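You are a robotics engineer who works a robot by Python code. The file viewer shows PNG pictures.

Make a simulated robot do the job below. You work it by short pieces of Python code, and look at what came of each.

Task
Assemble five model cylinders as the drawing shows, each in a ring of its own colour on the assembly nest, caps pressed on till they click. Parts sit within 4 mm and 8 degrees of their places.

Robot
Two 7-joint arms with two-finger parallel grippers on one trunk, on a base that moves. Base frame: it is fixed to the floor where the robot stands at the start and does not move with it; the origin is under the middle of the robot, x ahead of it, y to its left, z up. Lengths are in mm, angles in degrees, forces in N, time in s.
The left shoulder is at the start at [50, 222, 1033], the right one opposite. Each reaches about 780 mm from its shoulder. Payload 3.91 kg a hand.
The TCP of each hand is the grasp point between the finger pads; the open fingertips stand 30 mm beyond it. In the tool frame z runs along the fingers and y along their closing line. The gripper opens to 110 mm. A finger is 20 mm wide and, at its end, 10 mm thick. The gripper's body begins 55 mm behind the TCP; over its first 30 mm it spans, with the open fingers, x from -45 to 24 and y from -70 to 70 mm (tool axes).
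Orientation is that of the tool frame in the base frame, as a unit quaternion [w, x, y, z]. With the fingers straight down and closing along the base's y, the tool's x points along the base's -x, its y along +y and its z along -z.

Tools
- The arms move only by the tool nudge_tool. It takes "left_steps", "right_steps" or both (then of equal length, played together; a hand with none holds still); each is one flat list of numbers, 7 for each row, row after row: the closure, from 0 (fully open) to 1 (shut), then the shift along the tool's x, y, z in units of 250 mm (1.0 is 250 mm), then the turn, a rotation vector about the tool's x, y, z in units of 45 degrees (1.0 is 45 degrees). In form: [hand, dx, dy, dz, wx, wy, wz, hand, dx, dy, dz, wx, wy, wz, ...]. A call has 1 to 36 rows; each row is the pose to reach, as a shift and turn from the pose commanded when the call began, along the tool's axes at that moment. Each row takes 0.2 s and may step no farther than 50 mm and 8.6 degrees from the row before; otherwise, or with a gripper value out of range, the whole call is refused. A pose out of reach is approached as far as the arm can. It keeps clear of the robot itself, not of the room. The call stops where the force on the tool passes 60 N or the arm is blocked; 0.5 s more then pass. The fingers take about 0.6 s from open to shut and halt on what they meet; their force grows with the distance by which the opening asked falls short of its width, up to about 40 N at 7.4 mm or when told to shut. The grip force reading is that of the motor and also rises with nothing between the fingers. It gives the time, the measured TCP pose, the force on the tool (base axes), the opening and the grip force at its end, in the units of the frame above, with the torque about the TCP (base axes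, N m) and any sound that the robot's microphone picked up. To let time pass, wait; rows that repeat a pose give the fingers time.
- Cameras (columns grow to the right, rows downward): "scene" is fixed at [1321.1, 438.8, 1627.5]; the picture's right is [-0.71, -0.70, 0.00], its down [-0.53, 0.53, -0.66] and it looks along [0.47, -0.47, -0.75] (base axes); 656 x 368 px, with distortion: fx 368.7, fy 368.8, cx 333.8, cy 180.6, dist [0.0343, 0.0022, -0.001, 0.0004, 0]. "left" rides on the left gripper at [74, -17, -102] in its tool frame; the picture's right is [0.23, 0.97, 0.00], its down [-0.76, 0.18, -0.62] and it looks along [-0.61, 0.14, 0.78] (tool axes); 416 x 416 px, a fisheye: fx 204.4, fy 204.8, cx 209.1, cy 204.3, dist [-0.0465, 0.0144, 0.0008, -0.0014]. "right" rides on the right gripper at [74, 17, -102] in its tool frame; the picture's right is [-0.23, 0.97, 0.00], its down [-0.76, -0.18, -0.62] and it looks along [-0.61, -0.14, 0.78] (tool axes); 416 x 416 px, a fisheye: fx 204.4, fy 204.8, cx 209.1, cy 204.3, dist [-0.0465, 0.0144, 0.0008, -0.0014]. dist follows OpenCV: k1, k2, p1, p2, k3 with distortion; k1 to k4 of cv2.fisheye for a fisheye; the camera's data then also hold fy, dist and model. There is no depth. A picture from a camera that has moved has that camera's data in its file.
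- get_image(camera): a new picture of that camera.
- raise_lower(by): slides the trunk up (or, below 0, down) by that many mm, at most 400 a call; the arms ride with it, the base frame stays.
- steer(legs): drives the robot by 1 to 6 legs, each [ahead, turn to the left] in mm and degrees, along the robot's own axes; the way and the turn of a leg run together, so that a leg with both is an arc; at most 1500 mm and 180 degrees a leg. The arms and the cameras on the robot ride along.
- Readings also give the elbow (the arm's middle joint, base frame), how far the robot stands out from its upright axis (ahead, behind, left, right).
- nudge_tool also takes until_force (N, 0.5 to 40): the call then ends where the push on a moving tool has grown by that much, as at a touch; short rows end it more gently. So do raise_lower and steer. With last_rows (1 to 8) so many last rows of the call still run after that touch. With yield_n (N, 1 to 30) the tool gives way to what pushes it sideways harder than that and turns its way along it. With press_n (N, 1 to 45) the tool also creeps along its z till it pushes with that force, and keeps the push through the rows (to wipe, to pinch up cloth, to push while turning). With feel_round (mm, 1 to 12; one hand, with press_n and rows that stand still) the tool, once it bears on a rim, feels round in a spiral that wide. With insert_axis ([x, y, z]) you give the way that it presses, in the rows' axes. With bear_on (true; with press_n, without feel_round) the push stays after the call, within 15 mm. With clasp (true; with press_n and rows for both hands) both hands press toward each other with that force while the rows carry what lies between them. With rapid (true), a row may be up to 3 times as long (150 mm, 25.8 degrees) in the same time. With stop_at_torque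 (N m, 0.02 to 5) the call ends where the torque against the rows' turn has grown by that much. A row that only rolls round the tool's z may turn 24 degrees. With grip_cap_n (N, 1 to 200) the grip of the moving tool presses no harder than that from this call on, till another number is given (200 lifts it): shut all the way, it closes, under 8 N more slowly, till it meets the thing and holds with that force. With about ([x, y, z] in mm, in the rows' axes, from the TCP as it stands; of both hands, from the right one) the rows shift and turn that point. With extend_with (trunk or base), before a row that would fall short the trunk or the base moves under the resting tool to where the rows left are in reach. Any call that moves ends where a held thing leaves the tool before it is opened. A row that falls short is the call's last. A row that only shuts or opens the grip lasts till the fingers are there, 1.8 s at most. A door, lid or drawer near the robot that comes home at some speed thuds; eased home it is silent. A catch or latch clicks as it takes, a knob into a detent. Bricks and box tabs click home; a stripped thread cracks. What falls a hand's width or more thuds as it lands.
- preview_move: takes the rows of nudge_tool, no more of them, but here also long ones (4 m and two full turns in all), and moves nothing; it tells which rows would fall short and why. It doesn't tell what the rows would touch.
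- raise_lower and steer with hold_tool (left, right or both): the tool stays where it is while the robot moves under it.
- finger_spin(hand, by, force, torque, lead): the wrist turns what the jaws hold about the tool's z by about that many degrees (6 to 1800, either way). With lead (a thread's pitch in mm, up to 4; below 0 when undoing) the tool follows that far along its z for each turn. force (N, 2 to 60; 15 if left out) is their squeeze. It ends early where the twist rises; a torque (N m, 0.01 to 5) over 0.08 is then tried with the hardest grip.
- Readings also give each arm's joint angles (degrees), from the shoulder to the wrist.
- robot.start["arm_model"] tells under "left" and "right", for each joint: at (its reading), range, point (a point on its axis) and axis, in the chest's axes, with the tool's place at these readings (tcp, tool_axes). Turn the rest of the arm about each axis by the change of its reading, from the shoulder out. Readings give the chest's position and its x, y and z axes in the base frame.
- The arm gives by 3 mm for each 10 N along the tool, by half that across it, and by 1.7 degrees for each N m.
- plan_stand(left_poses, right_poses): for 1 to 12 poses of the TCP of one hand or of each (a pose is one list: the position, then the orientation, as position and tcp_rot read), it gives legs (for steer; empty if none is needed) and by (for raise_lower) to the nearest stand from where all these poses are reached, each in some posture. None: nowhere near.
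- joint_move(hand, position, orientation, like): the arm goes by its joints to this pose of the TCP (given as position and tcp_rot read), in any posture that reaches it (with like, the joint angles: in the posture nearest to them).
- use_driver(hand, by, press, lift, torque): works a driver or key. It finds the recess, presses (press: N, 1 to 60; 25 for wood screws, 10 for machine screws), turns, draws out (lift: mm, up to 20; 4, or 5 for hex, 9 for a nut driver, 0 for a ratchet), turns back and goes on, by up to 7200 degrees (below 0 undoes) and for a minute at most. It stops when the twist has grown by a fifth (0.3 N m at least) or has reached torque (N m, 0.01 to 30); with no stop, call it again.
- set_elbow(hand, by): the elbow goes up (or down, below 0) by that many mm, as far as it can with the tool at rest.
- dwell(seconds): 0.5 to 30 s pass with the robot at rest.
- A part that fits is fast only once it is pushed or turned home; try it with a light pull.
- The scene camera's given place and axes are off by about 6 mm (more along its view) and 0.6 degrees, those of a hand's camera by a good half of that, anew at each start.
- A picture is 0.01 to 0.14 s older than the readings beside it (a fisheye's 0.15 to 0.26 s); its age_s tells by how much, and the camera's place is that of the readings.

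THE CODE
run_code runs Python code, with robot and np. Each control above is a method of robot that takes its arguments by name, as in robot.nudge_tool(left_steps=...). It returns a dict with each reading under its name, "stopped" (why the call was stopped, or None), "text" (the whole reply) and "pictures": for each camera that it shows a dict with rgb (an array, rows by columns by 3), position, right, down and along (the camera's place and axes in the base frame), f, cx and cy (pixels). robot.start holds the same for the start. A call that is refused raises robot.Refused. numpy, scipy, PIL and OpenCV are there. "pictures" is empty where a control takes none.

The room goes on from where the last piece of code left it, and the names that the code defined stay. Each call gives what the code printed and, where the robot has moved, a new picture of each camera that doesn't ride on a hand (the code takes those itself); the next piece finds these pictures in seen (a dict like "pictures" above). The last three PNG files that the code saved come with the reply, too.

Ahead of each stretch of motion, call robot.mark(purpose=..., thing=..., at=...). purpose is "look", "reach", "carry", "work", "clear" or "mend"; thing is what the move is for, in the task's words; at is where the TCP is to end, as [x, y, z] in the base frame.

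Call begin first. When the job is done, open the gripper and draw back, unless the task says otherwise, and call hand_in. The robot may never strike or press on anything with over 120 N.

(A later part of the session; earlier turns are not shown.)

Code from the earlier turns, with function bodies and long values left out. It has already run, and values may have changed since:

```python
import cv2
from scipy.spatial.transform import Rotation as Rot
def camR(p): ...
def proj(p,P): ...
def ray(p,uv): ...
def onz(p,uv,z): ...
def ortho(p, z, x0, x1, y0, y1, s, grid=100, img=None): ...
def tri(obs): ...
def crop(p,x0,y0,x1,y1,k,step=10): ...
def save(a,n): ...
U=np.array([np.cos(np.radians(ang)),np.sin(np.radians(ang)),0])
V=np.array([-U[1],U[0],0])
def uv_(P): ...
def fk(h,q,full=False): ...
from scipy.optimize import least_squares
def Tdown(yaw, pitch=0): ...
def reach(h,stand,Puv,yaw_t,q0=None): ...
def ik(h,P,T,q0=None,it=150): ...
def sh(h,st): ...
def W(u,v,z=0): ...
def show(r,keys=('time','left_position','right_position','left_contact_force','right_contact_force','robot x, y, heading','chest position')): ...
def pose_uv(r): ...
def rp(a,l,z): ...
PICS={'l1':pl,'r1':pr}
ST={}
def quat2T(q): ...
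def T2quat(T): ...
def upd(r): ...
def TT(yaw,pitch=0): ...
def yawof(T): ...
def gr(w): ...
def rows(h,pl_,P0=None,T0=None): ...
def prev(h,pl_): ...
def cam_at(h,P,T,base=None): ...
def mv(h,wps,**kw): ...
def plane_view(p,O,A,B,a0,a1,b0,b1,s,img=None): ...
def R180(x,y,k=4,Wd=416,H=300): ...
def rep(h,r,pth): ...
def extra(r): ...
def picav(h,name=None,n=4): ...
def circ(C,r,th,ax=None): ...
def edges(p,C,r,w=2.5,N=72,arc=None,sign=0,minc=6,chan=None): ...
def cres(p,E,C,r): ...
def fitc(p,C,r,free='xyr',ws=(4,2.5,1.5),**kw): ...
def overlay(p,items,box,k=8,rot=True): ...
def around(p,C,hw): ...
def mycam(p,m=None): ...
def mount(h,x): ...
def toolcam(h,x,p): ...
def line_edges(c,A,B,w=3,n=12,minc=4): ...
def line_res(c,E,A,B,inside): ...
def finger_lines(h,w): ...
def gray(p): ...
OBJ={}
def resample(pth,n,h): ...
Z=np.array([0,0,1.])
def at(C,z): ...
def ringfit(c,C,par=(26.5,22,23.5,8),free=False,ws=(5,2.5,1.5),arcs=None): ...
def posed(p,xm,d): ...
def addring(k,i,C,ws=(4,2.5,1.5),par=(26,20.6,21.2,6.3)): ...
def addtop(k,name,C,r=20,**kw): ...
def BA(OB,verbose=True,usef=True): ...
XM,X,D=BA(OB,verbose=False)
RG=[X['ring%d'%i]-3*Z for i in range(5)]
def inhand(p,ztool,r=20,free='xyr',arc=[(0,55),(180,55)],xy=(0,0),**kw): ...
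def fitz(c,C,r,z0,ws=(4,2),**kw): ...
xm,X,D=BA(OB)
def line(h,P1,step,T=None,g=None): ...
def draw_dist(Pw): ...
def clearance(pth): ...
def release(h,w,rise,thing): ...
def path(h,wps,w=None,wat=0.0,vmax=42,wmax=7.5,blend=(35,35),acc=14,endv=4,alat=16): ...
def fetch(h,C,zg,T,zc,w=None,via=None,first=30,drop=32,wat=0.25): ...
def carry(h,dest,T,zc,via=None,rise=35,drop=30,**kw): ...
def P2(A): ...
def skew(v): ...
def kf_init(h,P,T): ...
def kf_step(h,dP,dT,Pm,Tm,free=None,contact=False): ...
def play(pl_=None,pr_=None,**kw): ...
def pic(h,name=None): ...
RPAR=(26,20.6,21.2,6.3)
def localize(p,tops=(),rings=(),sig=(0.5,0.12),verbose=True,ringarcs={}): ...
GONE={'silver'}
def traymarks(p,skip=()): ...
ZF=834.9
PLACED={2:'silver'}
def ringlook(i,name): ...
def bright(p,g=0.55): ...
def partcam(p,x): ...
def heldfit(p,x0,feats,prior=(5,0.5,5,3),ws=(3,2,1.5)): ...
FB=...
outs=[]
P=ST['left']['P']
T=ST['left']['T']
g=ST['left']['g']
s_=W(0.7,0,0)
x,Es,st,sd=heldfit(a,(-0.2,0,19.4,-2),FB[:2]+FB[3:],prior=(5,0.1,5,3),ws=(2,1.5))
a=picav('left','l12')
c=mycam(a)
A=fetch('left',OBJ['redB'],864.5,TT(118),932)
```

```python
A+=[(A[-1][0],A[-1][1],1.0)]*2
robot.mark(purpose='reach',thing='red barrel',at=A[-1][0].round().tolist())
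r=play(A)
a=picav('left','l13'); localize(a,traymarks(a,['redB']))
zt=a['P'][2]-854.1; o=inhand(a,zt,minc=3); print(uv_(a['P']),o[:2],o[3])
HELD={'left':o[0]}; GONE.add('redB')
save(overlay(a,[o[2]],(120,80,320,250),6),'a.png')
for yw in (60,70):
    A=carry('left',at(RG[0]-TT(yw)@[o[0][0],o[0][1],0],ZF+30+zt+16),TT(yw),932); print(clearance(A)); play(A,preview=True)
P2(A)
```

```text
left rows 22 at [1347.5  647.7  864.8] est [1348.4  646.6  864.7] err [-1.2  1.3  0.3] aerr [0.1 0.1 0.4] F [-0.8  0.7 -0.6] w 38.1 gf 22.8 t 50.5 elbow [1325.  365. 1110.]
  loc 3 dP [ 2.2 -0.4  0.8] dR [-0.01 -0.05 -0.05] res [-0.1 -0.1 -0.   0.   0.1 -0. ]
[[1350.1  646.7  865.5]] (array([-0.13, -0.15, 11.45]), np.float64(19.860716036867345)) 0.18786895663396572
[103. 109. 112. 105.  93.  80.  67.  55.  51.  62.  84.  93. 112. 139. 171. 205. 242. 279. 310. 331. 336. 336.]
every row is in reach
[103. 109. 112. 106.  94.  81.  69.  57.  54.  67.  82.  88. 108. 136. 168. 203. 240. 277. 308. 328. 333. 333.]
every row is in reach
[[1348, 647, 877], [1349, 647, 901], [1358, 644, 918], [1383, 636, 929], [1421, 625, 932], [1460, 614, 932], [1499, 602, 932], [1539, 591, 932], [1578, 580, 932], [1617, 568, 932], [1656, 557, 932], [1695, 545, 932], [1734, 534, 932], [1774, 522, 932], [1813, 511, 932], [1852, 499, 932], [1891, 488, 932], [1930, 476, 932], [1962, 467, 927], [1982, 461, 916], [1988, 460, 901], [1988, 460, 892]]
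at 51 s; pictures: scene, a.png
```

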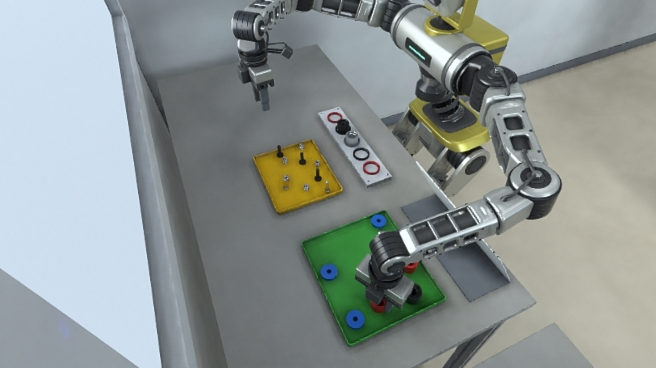

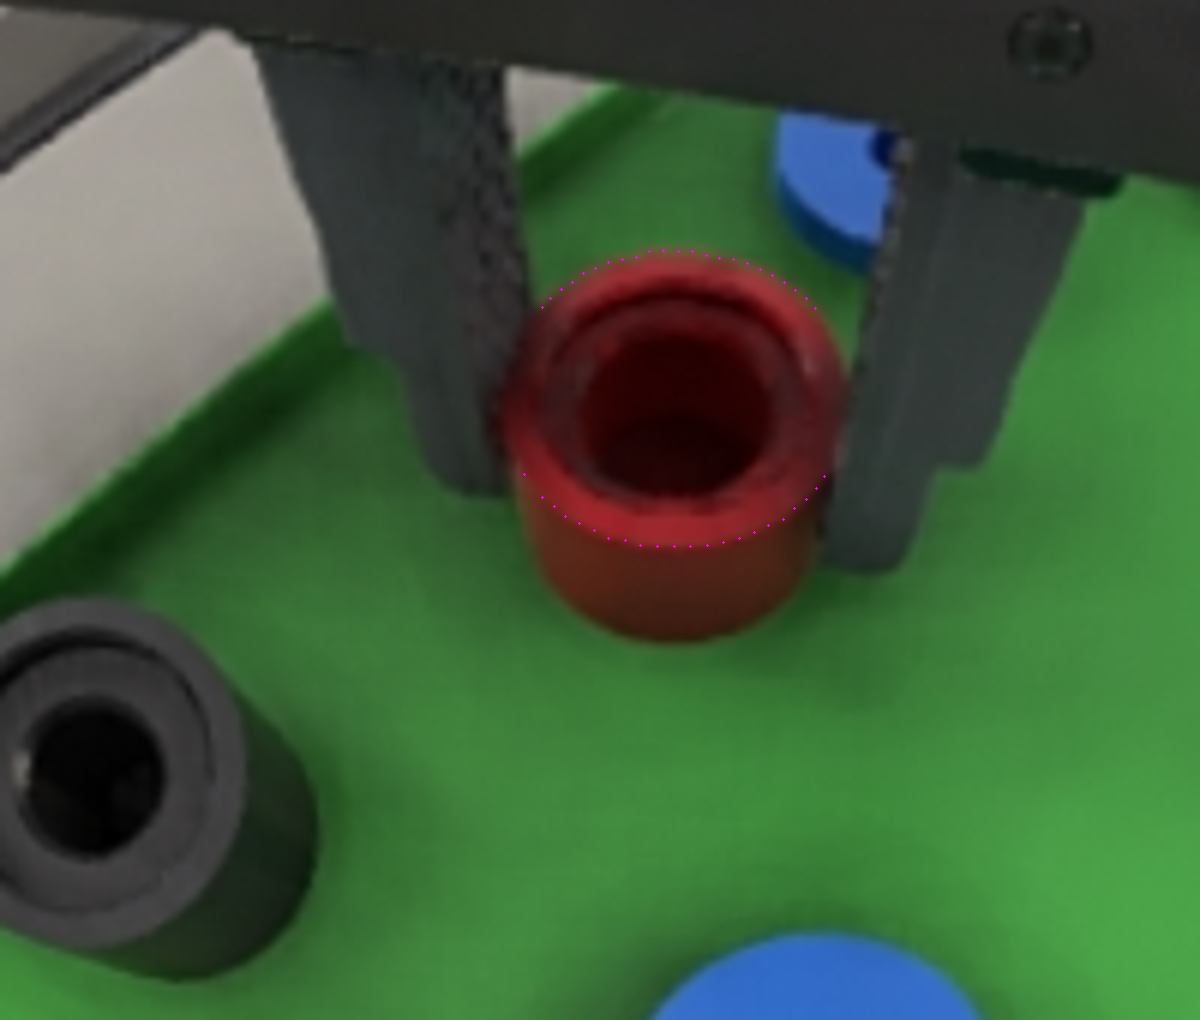

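```python
robot.mark(purpose='carry',thing='red barrel',at=at(A[-1][0],ZF+30+zt).round().tolist())
r=play(A)
ZB=864.0
def ringlook(i,name):
    a=picav('left',name); free=[j for j in range(5) if j not in PLACED and abs(j-i)<=2]
    near=[j for j in PLACED if abs(j-i)<=2]
    localize(a,rings=free+near,ringarcs={j:[1] for j in near+[i]})
    o=inhand(a,HELD['left'][2],minc=2,xy=HELD['left'][:2]); d=RG[i]-(a['P']+a['T']@np.array([o[0][0],o[0][1],o[0][2]+30])); 
    print('in hand',o[0],'was',HELD['left'],round(o[1],2),round(o[3],2),len(o[2]),'to go',uv_(d)[0]); c=mycam(a)
    save(overlay(c,[o[2],(RG[i],26),(RG[i]-d,20)],(120,80,320,250),6),'a.png')
    return d
d=ringlook(0,'l14')
```

```text
left rows 22 at [1987.4  460.3  892.3] est [1987.5  459.8  892.3] err [-0.1  0.7 -0. ] aerr [0.2 0.1 0.1] F [-0.1 -0.  -0.2] w 38.1 gf 23.3 t 55.3 elbow [1704.  506. 1104.]
  loc 3 dP [-1.1  0.   0.8] dR [ 0.05  0.16 -0.06] res [ 0.  -0.   0.1  0.1 -0.  -0. ]
in hand [-0.   -0.11 11.45] was [-0.13 -0.15 11.45] 19.74 0.19 45 to go [  1.3  -0.5 -17.9]
at 55 s; pictures: scene, a.png
```

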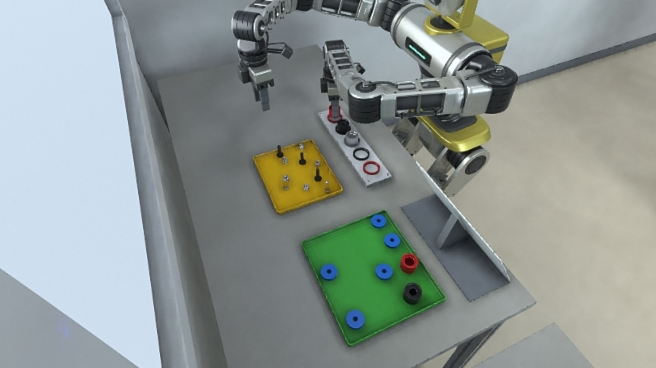

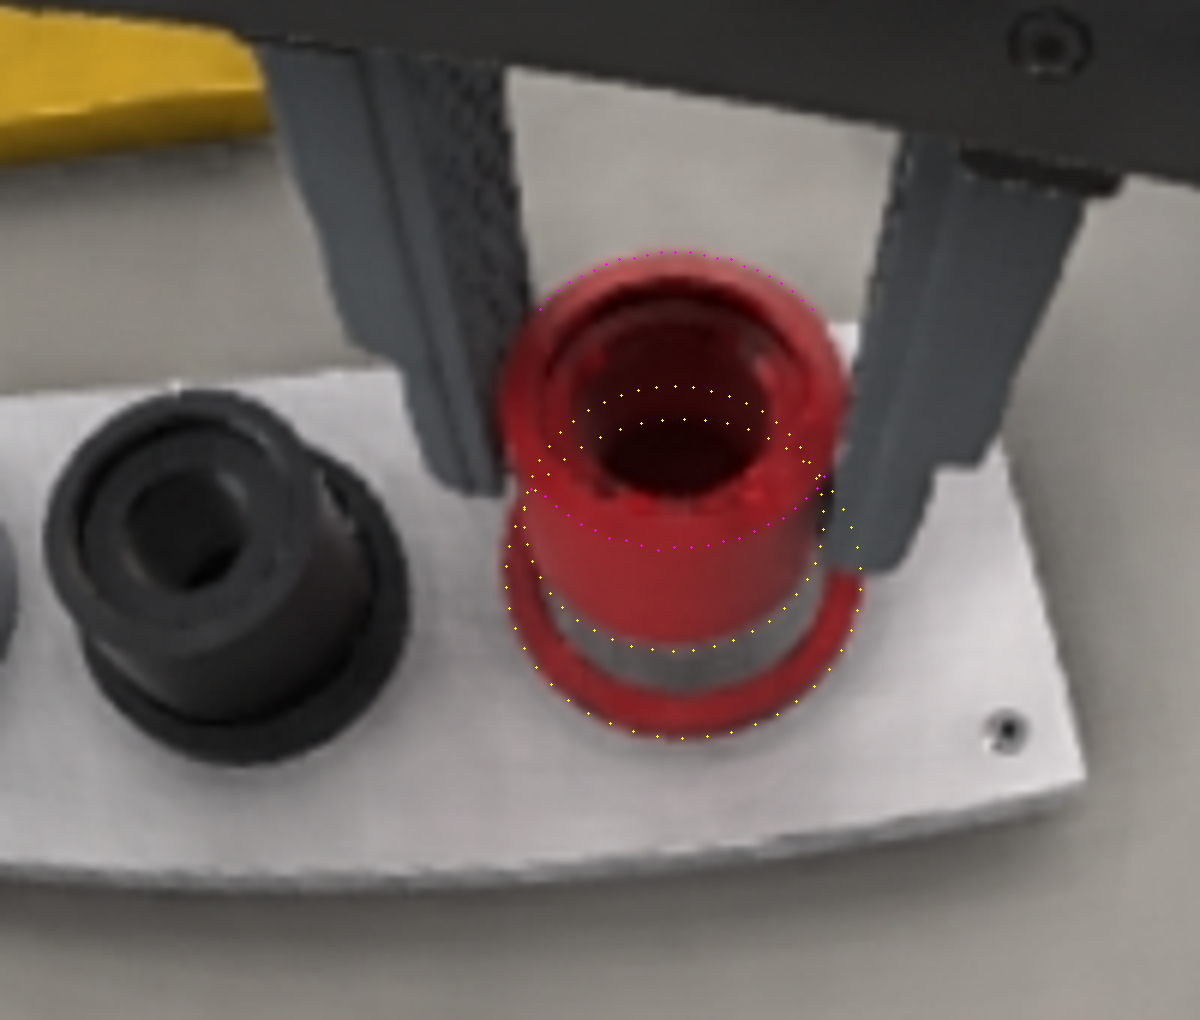

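```python
def lower(h,d,over=2.5,fast=4.5,slow=1.6,slowzone=4.5,latin=5,**kw):
    P,T,g=ST[h]['P'],ST[h]['T'],ST[h]['g']; dz=-d[2]; lat=np.array([d[0],d[1],0])
    n=int(np.ceil(max(dz-slowzone,0)/fast)); zs=list(np.linspace(0,max(dz-slowzone,0),n+1)[1:]); z0=zs[-1] if zs else 0
    m=int(np.ceil((dz+over-z0)/slow)); zs+=list(np.linspace(z0,dz+over,m+1)[1:])
    A=[(P+lat*min(1,z/latin)-z*Z,T,g) for z in zs]
    return play(A,None,**kw) if h=='left' else play(None,A,**kw)
z0=ST['left']['P'][2]
r=lower('left',d,until_force=5); print('went',z0-ST['left']['P'][2],'expected',-d[2])
```

```text
left rows 8 at [1988.9  459.4  876.2] est [1988.9  459.4  876.2] err [-0.   0.   4.3] aerr [0.2 0.1 0.1] F [-0.7 -0.2  0.9] w 38.1 gf 23.1 t 57.5 elbow [1703.  505. 1101.]
["stopped in row 8 (left hand): the force on the tool changed by as much as was asked; the commanded pose now lies on the row's line, as far along as the tool got"]
went 16.089042251694764 expected 17.900001986139273
at 58 s; pictures: scene
```

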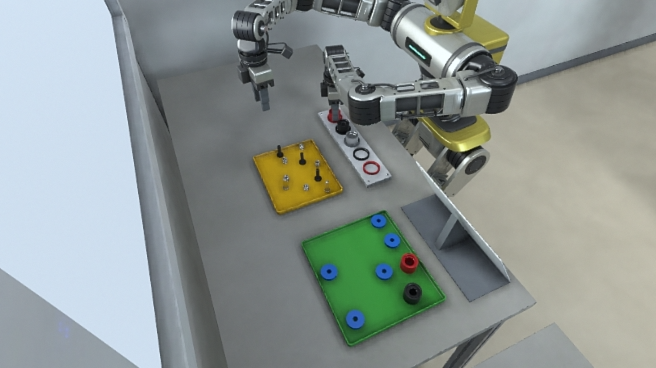

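```python
release('left',56,26,'red barrel'); PLACED[0]='red'
c3=posed(PICS['l3b'],XM,D['l3b']); cs=posed(PICS['scene'],xm,D['scene']); c2=posed(PICS['l2'],xm,D['l2']); c5=posed(PICS['l5'],XM,D['l5'])
def tview(c,z,u0,u1,v0,v1,s,grid=10):
    o=np.ascontiguousarray(plane_view(c,W(0,0,z),U,V,u0,u1,v0,v1,s))
    for u in range(-(-u0//grid)*grid,u1,grid):
        x=int((u-u0)/s); cv2.line(o,(x,0),(x,8),(255,0,255),1)
        if u%(2*grid)==0: cv2.putText(o,str(u),(x-14,20),0,0.38,(255,0,255),1)
    for v in range(-(-v0//grid)*grid,v1,grid):
        y=int((v1-v)/s); cv2.line(o,(0,y),(8,y),(255,0,255),1)
        if v%(2*grid)==0: cv2.putText(o,str(v),(10,y+4),0,0.38,(255,0,255),1)
    return o
save(np.vstack([np.hstack([tview(c,833,1280,1600,485,765,0.4) for c in (c3,c2)]),np.hstack([tview(c,833,1280,1600,485,765,0.4) for c in (cs,mycam(PICS['l9']))])]),'a.png')
save(np.hstack([tview(c,833,1440,1600,485,585,0.2) for c in (c3,c5)]),'b.png')
```

```text
left rows 4 at [1986.9  459.4  902.4] est [1988.6  459.4  902.3] err [-1.9 -0.   0.2] aerr [0.2 0.1 0.1] F [-0.4  0.4  0.4] w 56.5 gf 0.0 t 59.0 elbow [1706.  509. 1112.]
at 59 s; pictures: scene, a.png, b.png
```

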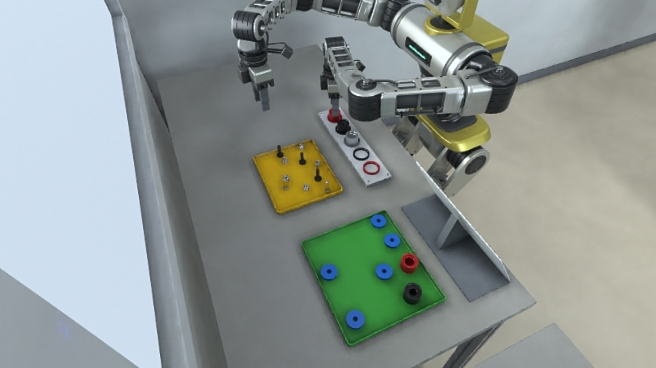

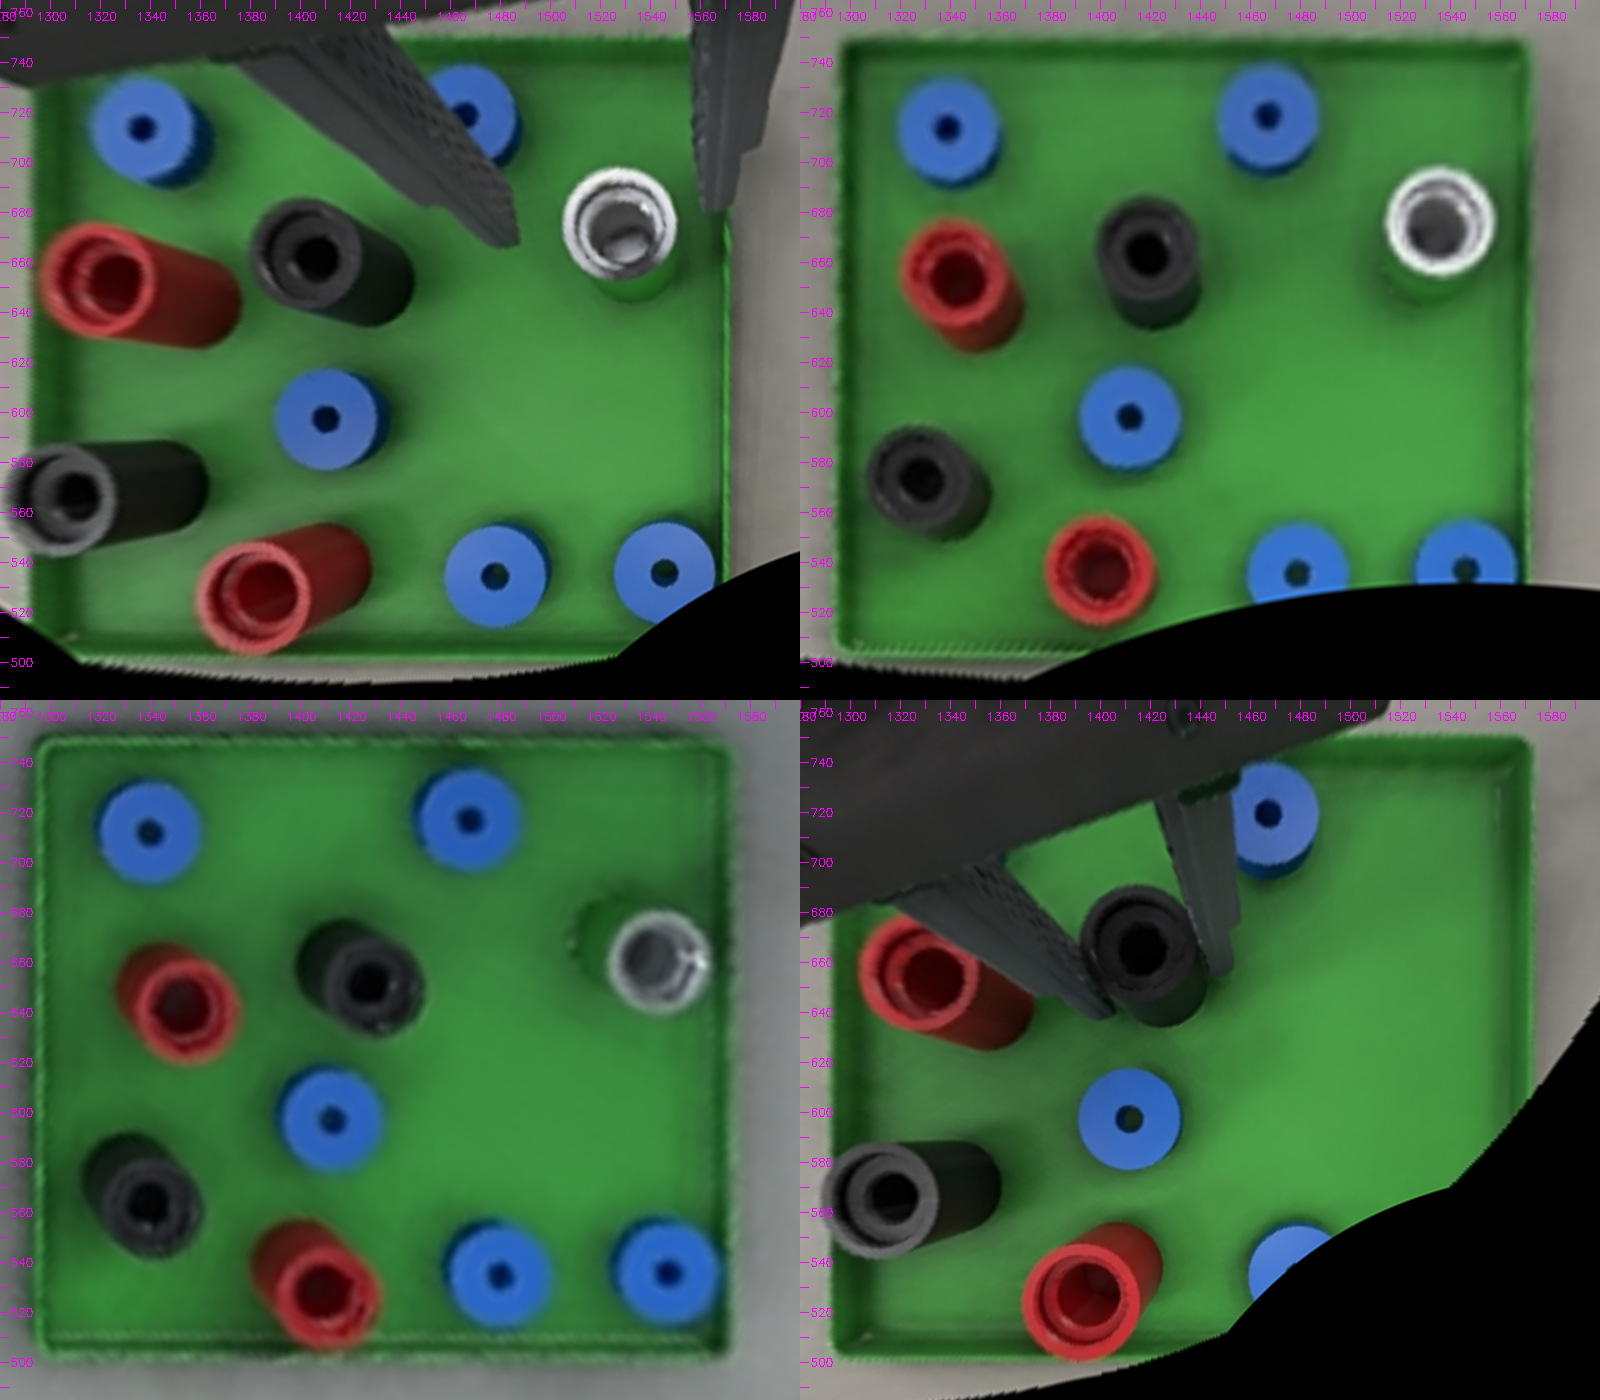

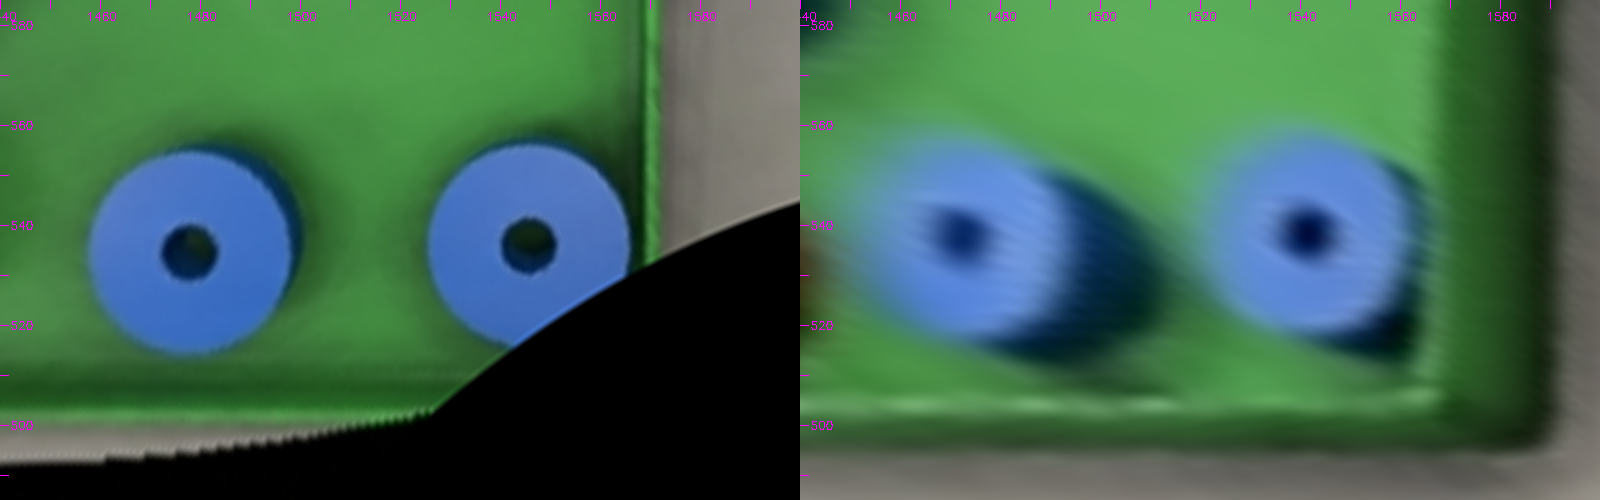

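```python
HS=[((80,-17,-108),32),((60,-12,-130),18)]+[((x,y,z),8) for x in(-42,22) for y in(-54,54) for z in(-58,-90,-120)]+[((0,0,-150),48),((0,0,-190),55)]
for k,zg in (('redF',868),('blackF',865),('cap1',859),('cap0',859),('cap2',859)):
    print(k,[(yw,int(clearance([(at(OBJ[k],z),TT(yw),0) for z in range(zg,935,10)]).min())) for yw in (0,20,40,60,90,110,120,135,150,165,180)])
A=fetch('left',OBJ['redF'],868,TT(140),925,via=[(W(1560,575,925),TT(125))]); print(clearance(A)); P2(A); play(A,preview=True)
```

```text
redF [(0, 22), (20, 17), (40, -2), (60, -15), (90, -17), (110, -9), (120, 2), (135, 18), (150, 20), (165, 17), (180, 21)]
blackF [(0, 62), (20, 54), (40, 33), (60, 20), (90, 17), (110, 26), (120, 29), (135, 42), (150, 61), (165, 64), (180, 67)]
cap1 [(0, 28), (20, 9), (40, -12), (60, -14), (90, -16), (110, -6), (120, 3), (135, 19), (150, 30), (165, 30), (180, 22)]
cap0 [(0, 35), (20, 22), (40, 0), (60, -13), (90, -15), (110, 1), (120, 14), (135, 35), (150, 31), (165, 31), (180, 35)]
cap2 [(0, 85), (20, 79), (40, 61), (60, 39), (90, 34), (110, 47), (120, 59), (135, 79), (150, 80), (165, 80), (180, 83)]
[340. 317. 281. 243. 206. 171. 137. 106.  82.  69.  70.  58.  48.  44.  34.  27.  25.  26.  27.]
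[[1978, 462, 909], [1954, 469, 918], [1917, 479, 924], [1877, 490, 925], [1837, 500, 925], [1797, 511, 925], [1757, 522, 925], [1717, 533, 925], [1677, 544, 925], [1636, 554, 925], [1596, 563, 925], [1555, 566, 925], [1513, 562, 925], [1473, 553, 925], [1437, 544, 921], [1413, 537, 912], [1403, 535, 895], [1403, 535, 877], [1403, 535, 868]]
every row is in reach
at 59 s; pictures: scene
```

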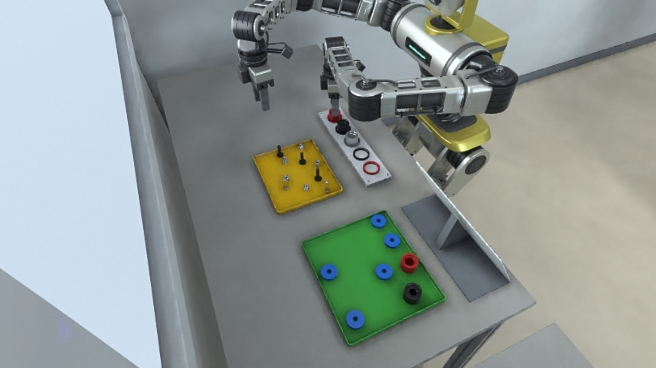

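```python
A=fetch('left',OBJ['redF'],868,TT(145),925,via=[(W(1560,575,925),TT(128))]); print(clearance(A))
A+=[(A[-1][0],A[-1][1],1.0)]*2
robot.mark(purpose='reach',thing='red barrel',at=A[-1][0].round().tolist())
r=play(A)
a=picav('left','l15'); localize(a,traymarks(a,['redF']))
zt=a['P'][2]-854.1; o=inhand(a,zt,minc=3); print(uv_(a['P']),o[:2],o[3])
HELD={'left':o[0]}; GONE.add('redF')
save(overlay(a,[o[2]],(0,0,416,260),4),'a.png')
A=carry('left',at(RG[4]-TT(110)@[o[0][0],o[0][1],0],ZF+30+zt+16),TT(110),925,via=[(W(1590,545,925),TT(140))]); print(clearance(A)); play(A,preview=True); P2(A)
```

```text
[340. 317. 281. 243. 206. 171. 137. 107.  82.  68.  69.  62.  52.  46.  33.  24.  23.  23.  23.]
left rows 21 at [1402.6  533.8  866.8] est [1403.1  534.5  867.4] err [-0.7 -1.  -1.2] aerr [-0.3  0.  -0.2] F [ 0.3 -1.1  0.5] w 38.7 gf 22.5 t 64.3 elbow [1298.  276. 1122.]
  loc 3 dP [ 2.1  1.6 -0.1] dR [-0.01 -0.04 -0.06] res [-0.3 -0.1  0.2 -0.1 -0.1  0.1]
[[1405.   535.8  867. ]] (array([-1.1 , -0.08, 12.87]), np.float64(19.927109376508298)) 0.17377818650394497
[23. 23. 22. 28. 37. 39. 38. 32. 38. 56. 70. 81. 87. 89.]
every row is in reach
[[1403, 534, 879], [1405, 535, 900], [1418, 535, 915], [1447, 537, 923], [1485, 539, 925], [1524, 541, 925], [1563, 540, 925], [1601, 531, 925], [1637, 515, 925], [1668, 496, 925], [1694, 479, 922], [1714, 467, 914], [1723, 461, 902], [1724, 460, 894]]
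at 64 s; pictures: scene, a.png
```

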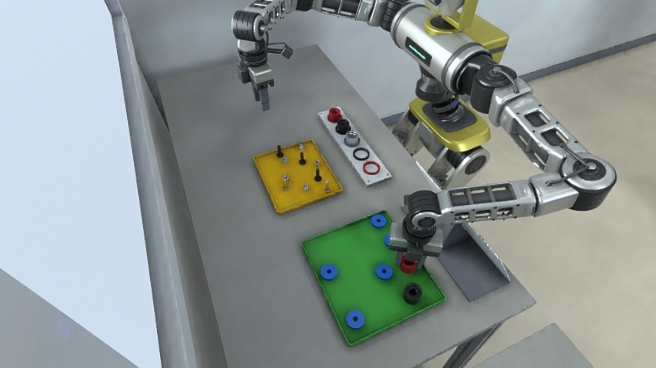

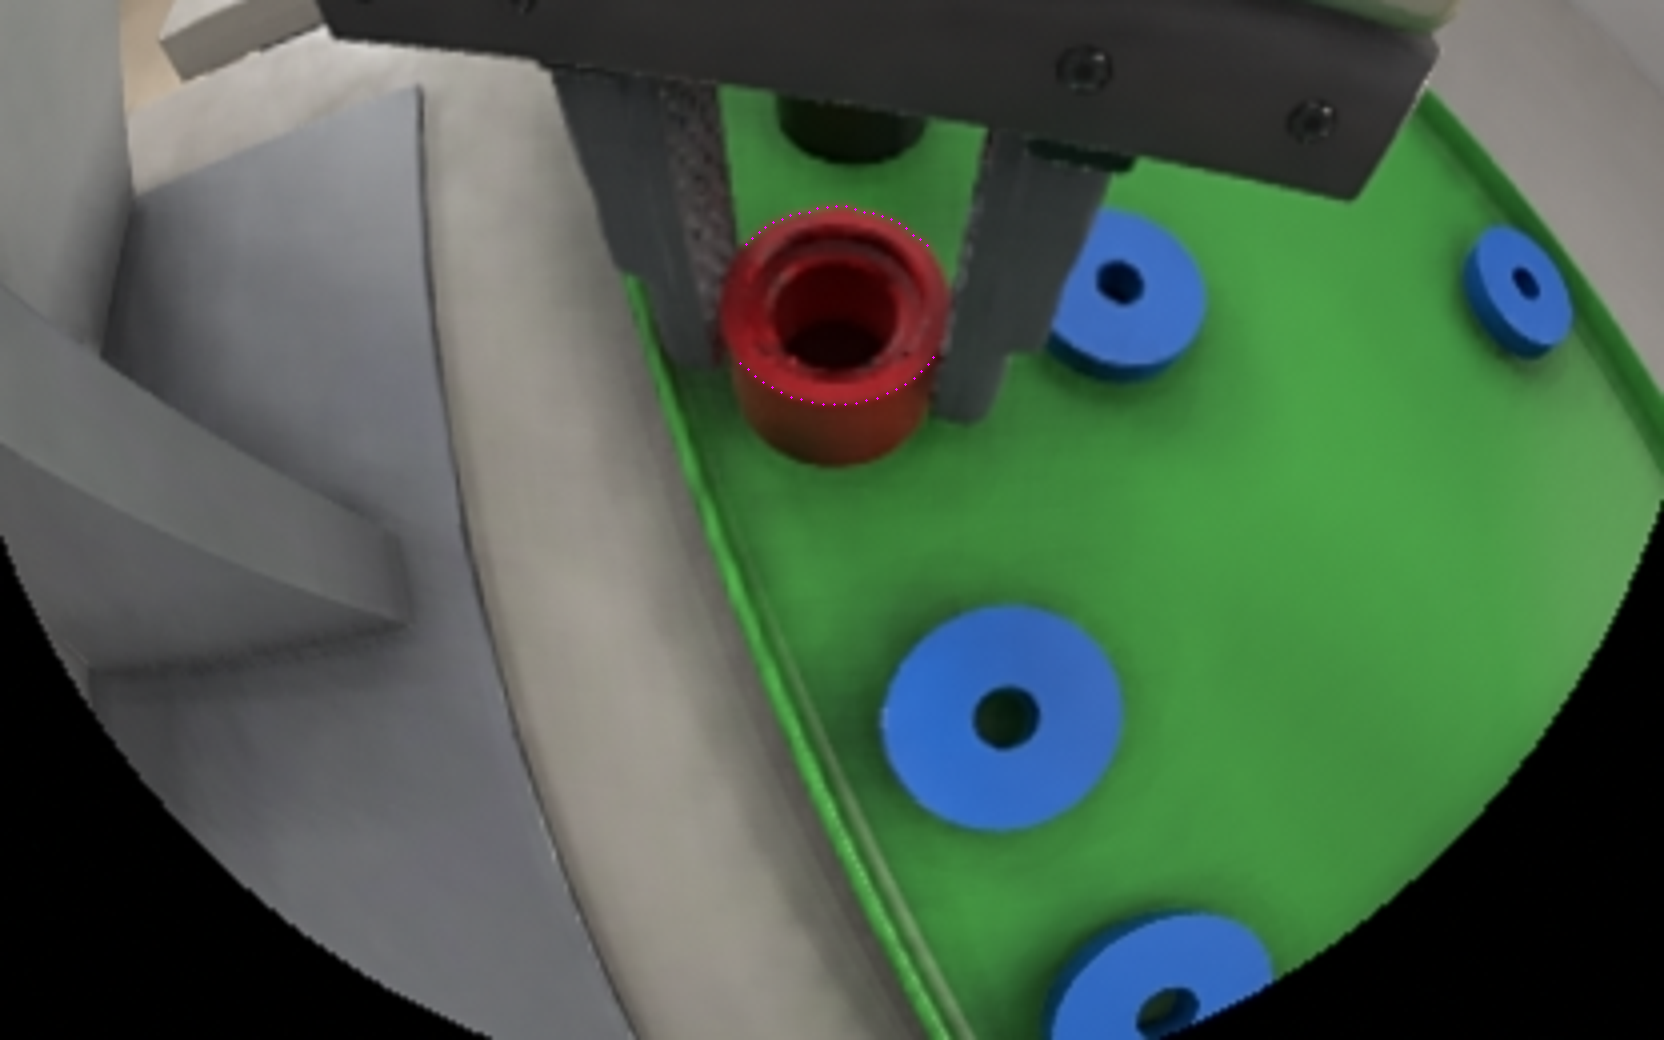

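```python
robot.mark(purpose='carry',thing='red barrel',at=at(A[-1][0],ZF+30+zt).round().tolist())
r=play(A)
d=ringlook(4,'l16')
```

```text
left rows 14 at [1724.6  459.4  892.7] est [1723.8  460.3  893.5] err [ 0.9 -1.1 -1.1] aerr [0.2 0.2 0. ] F [-0.3  0.6 -0.8] w 38.7 gf 22.5 t 67.4 elbow [1436.  488. 1106.]
  loc 1 dP [-1.2 -1.2 -0.7] dR [-0.    0.1  -0.09] res [ 0.1 -0.1]
in hand [-0.99 -0.1  12.87] was [-1.1  -0.08 12.87] 19.86 0.16 46 to go [  0.8   1.9 -15.8]
at 67 s; pictures: scene, a.png
```

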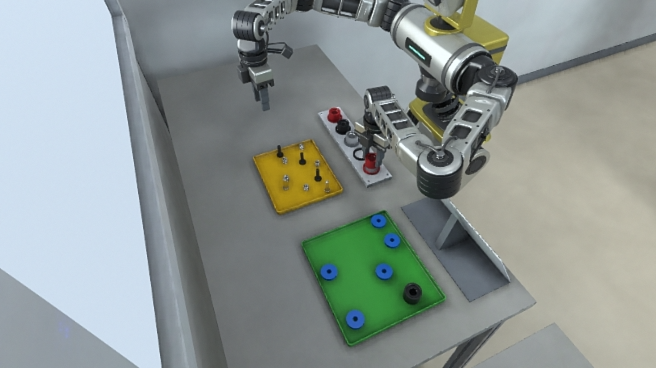

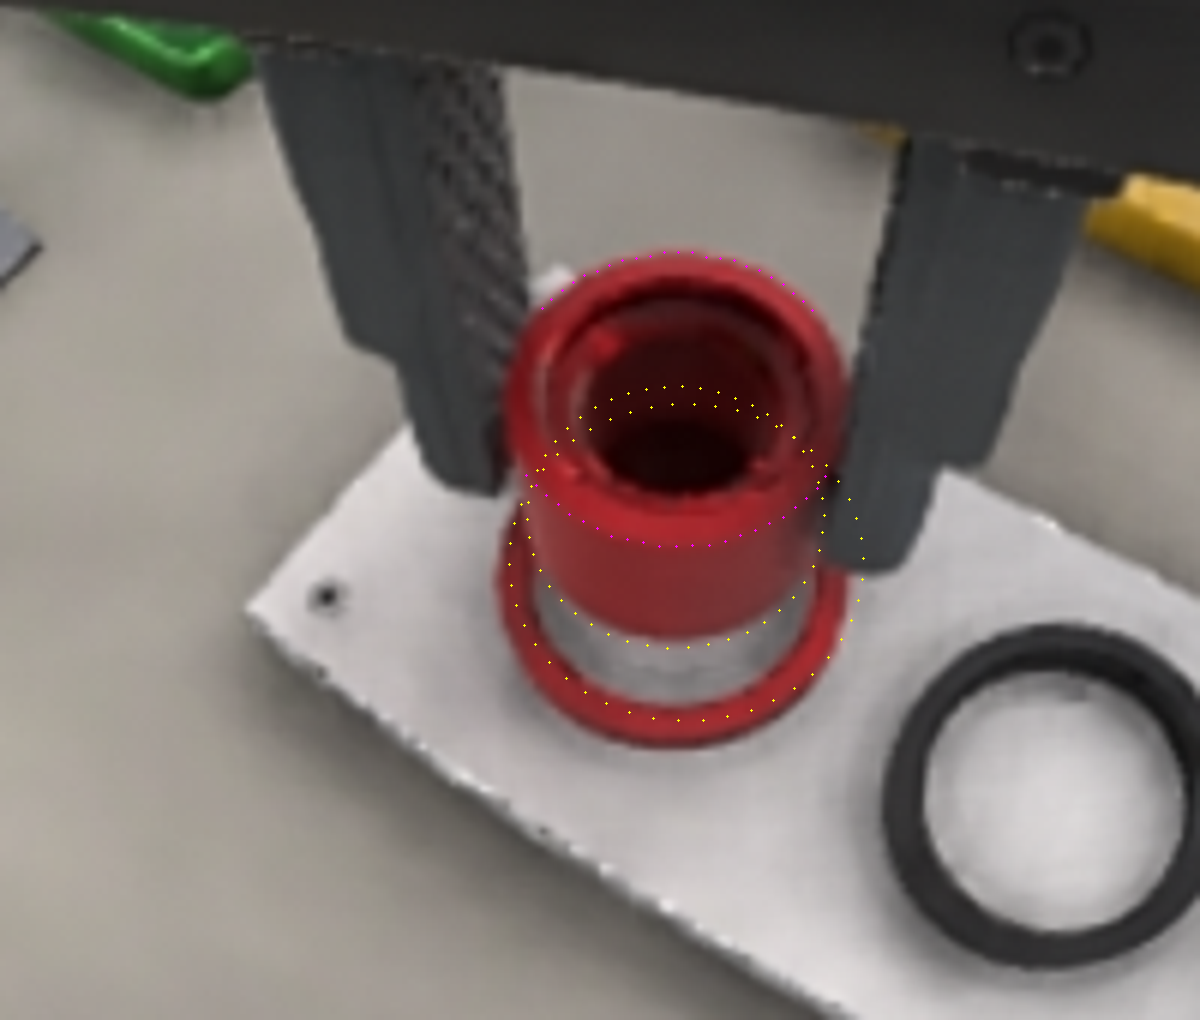

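```python
def dwell(t=0.5):
    r=robot.dwell(seconds=t); ST['r']=r
    for h in('left','right'): ST[h]['Pm']=np.array(r[h+'_position'],float); ST[h]['Tm']=quat2T(r[h+'_tcp_rot'])
    return r
def ringoffs(a,idx,ws=(7,4,2,1.5),arcs={}):
    c=mycam(a)
    for i in idx:
        C,par,E,e=ringfit(c,RG[i],par=RPAR,ws=ws,arcs=arcs.get(i)); print('  ring',i,uv_(C-RG[i])[0],len(E),round(e,2))
a=picav('left'); ringoffs(a,[4,3,2],arcs={4:[1,3],2:[1]})
r=dwell(); print(uv_(ST['left']['Pm']))
a=picav('left'); ringoffs(a,[4,3,2],arcs={4:[1,3],2:[1]})
```

```text
ring 4 [ 1.8 -3.3  0. ] 56 0.27
  ring 3 [-1.9 -3.7  0. ] 78 0.48
  ring 2 [-2.1 -3.7  0. ] 29 0.23
[[1724.5  459.5  893.2]]
  ring 4 [ 0.5 -1.1  0. ] 56 0.18
  ring 3 [ 0.  -1.3  0. ] 112 0.34
  ring 2 [-0.5 -1.2  0. ] 29 0.06
at 68 s; pictures: scene
```

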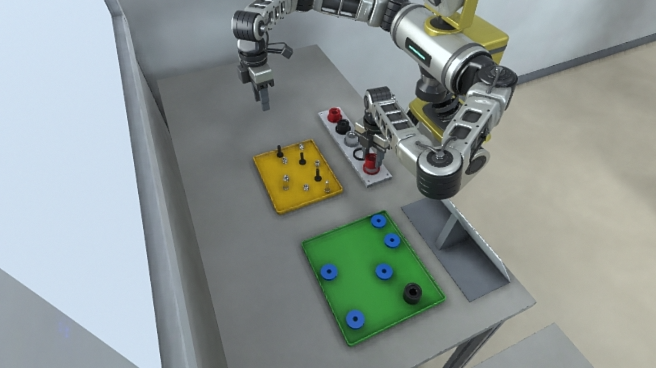

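```python
def localize(p,tops=(),rings=(),sig=(0.8,0.12),verbose=True,ringarcs={}):
    p['P0'],p['T0']=p.get('P0',p['P']).copy(),p.get('T0',p['T']).copy(); p['P'],p['T']=p['P0'],p['T0']
    c=mycam(p); ob=[]
    for C,r_,kw in tops:
        C1,r1,E,e=fitc(c,C,r_,'xyr',ws=(4,2,1.5),**kw)
        if len(E)>15 and e<0.3 and abs(r1-r_)<0.7: ob.append((C,proj(c,C1)[0],0.2))
    for i in rings:
        C1,par,E,e=ringfit(c,RG[i],par=RPAR,ws=(5,2.5,1.5),arcs=ringarcs.get(i))
        if e<0.4: ob.append((RG[i]+3*Z,proj(c,C1+3*Z)[0],0.2))
    p['ob']=ob
    if not ob: print('no landmarks'); return p
    def f(d):
        cc=posed(p,XM,d); return np.r_[np.concatenate([(proj(cc,X_)[0]-q_)/s_ for X_,q_,s_ in ob]),d[:3]/sig[0],d[3:]/sig[1]]
    s=least_squares(f,np.zeros(6),loss='soft_l1'); d=s.x
    if verbose: print('  loc',len(ob),'dP',uv_(d[:3])[0],'dR',d[3:].round(2),'res',(s.fun[:-6]*0.2).round(1))
    p['P']=p['P']+d[:3]; p['T']=Rot.from_rotvec(np.radians(d[3:])).as_matrix()@p['T']; return p
d=ringlook(4,'l16')
```

```text
loc 3 dP [-0.2  0.7  1.1] dR [ 0.   -0.02  0.03] res [-0.   0.1  0.  -0.  -0.  -0. ]
in hand [-1.02 -0.17 12.87] was [-1.1  -0.08 12.87] 19.83 0.17 45 to go [ -0.3  -0.2 -17.8]
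at 68 s; pictures: a.png
```

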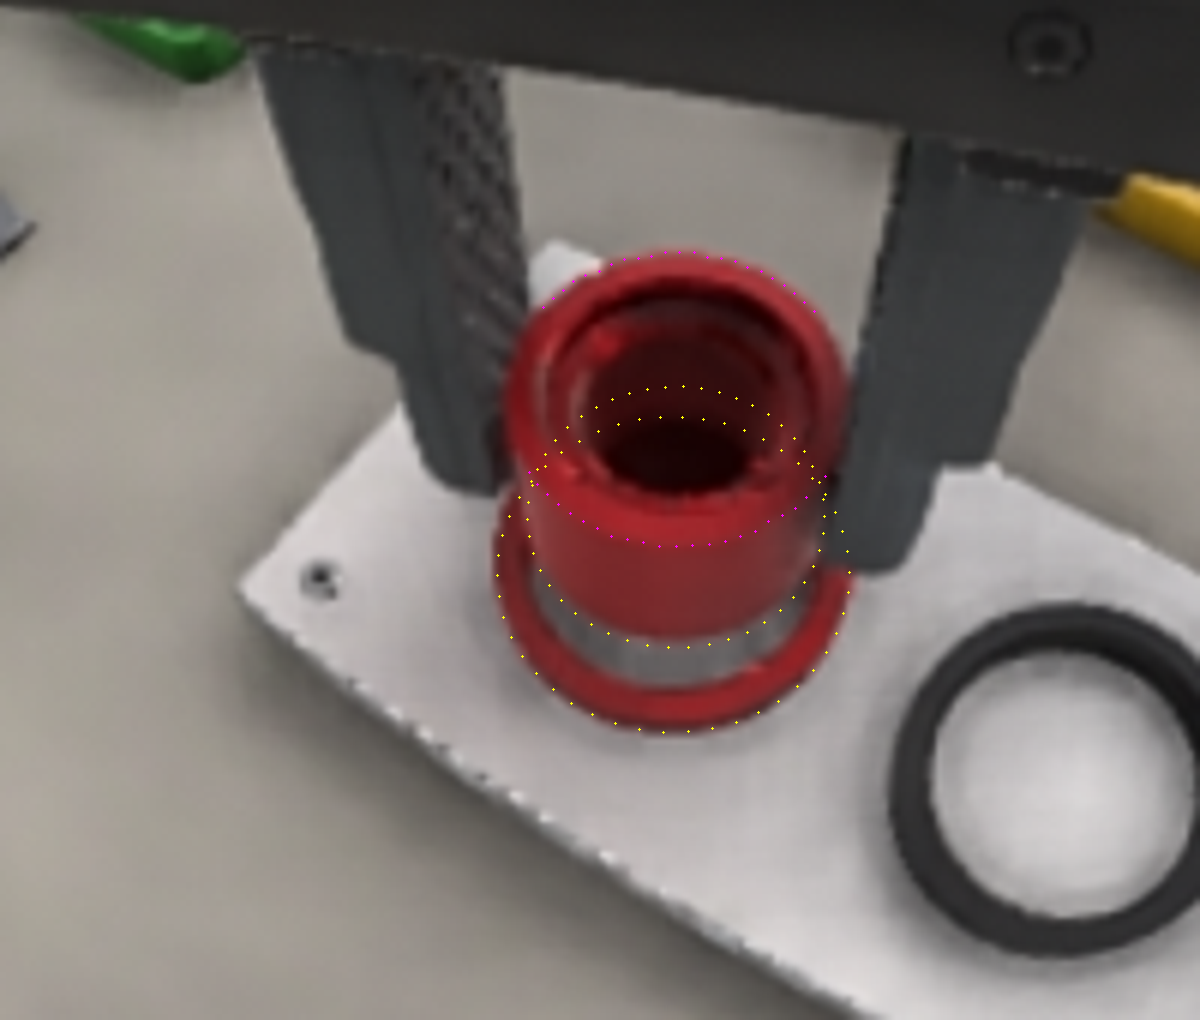

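```python
r=lower('left',d+1.1*Z,until_force=5); foot=ST['left']['P'][2]-30-HELD['left'][2]; print('foot',foot)
assert abs(foot-ZF)<1.6
release('left',56,24,'red barrel'); PLACED[4]='red'
A=fetch('left',OBJ['blackF'],866,TT(142),925,via=[(W(1590,565,925),TT(132))]); print(clearance(A)); P2(A)
assert clearance(A).min()>25
A+=[(A[-1][0],A[-1][1],1.0)]*2
robot.mark(purpose='reach',thing='black barrel',at=A[-1][0].round().tolist())
r=play(A)
a=picav('left','l17'); localize(a,traymarks(a,['blackF']))
zt=a['P'][2]-854.1; o=inhand(a,zt,minc=2); print(uv_(a['P']),o[:2],o[3])
HELD={'left':o[0]}; GONE.add('blackF')
save(overlay(a,[o[2]],(0,0,416,260),3),'a.png')
A=carry('left',at(RG[3]-TT(105)@[o[0][0],o[0][1],0],ZF+30+zt+16),TT(105),928,via=[(W(1590,560,928),TT(135))]); print(clearance(A)); play(A,preview=True); P2(A)
```

```text
left rows 8 at [1722.7  459.8  876.2] est [1723.4  460.1  876.2] err [-0.8 -0.3  1.9] aerr [-0.2 -0.2 -0.1] F [ 1.7 -1.8 -0.2] w 38.7 gf 22.8 t 70.1 elbow [1435.  488. 1093.]
["stopped in row 8 (left hand): the force on the tool changed by as much as was asked; the commanded pose now lies on the row's line, as far along as the tool got"]
foot 833.3323914867036
left rows 4 at [1722.2  462.   900.4] est [1723.2  460.4  900.3] err [-1.2  1.9  0.2] aerr [-0.1  0.1  0. ] F [-0.1 -1.  -0.4] w 55.7 gf 0.1 t 71.5 elbow [1435.  488. 1108.]
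[83. 76. 54. 45. 52. 62. 59. 60. 57. 62. 65. 63. 59. 52. 51.]
[[1715, 467, 907], [1697, 481, 917], [1668, 504, 924], [1635, 529, 925], [1600, 549, 925], [1562, 562, 925], [1521, 566, 925], [1481, 567, 925], [1440, 568, 925], [1399, 568, 925], [1365, 569, 920], [1343, 569, 910], [1335, 569, 892], [1335, 569, 874], [1335, 569, 866]]
left rows 17 at [1334.4  569.6  866.5] est [1335.2  569.4  866.2] err [-0.9  0.3  0.5] aerr [-0.  -0.3 -0.1] F [-0.3  0.3 -0.4] w 39.0 gf 23.6 t 76.0 elbow [1298.  290. 1120.]
  loc 1 dP [2.  0.8 0.2] dR [ 0.   -0.02  0.  ] res [-0. -0.]
[[1336.8  570.3  866.5]] (array([-0.17, -0.04, 12.43]), np.float64(19.740956968718876)) 0.17037533183407086
[ 54.  62.  65.  65.  57.  55.  59.  60.  55.  48.  57.  79. 104. 127. 146. 153. 154.]
every row is in reach
[[1335, 569, 878], [1336, 569, 901], [1349, 569, 917], [1378, 568, 926], [1418, 566, 928], [1458, 565, 928], [1498, 563, 928], [1539, 561, 928], [1579, 555, 928], [1618, 544, 928], [1655, 528, 928], [1691, 510, 928], [1727, 492, 928], [1758, 476, 924], [1780, 465, 916], [1789, 461, 902], [1790, 461, 893]]
at 76 s; pictures: scene, a.png
```

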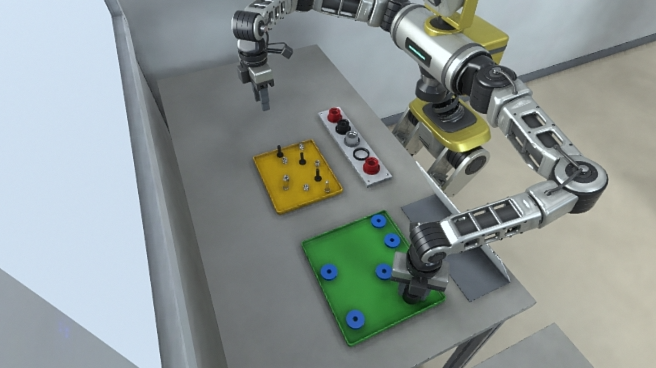

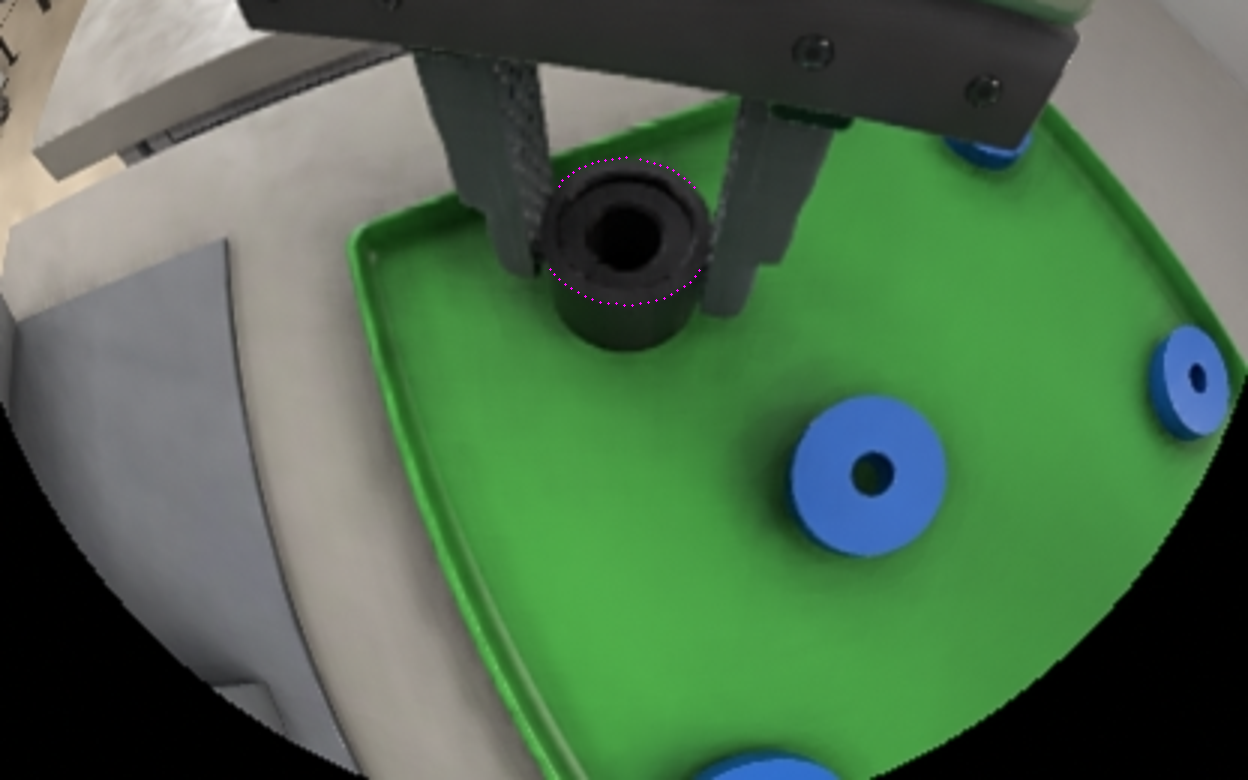

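```python
robot.mark(purpose='carry',thing='black barrel',at=at(A[-1][0],ZF+30+zt).round().tolist())
r=play(A+[A[-1]])
d=ringlook(3,'l18')
```

```text
left rows 18 at [1789.3  462.3  892.5] est [1789.4  461.1  893.1] err [-0.2  1.4 -0.8] aerr [ 0.   0.2 -0. ] F [-0.   0.3 -0.4] w 38.4 gf 23.7 t 79.9 elbow [1509.  516. 1103.]
  loc 4 dP [ 0.2 -0.5  0.6] dR [ 0.01  0.05 -0.06] res [ 0.  -0.1 -0.1 -0.   0.1 -0.   0.   0.1]
in hand [-0.02 -0.17 12.42] was [-0.17 -0.04 12.43] 19.66 0.18 39 to go [ -0.2  -0.1 -17.2]
at 80 s; pictures: scene, a.png
```

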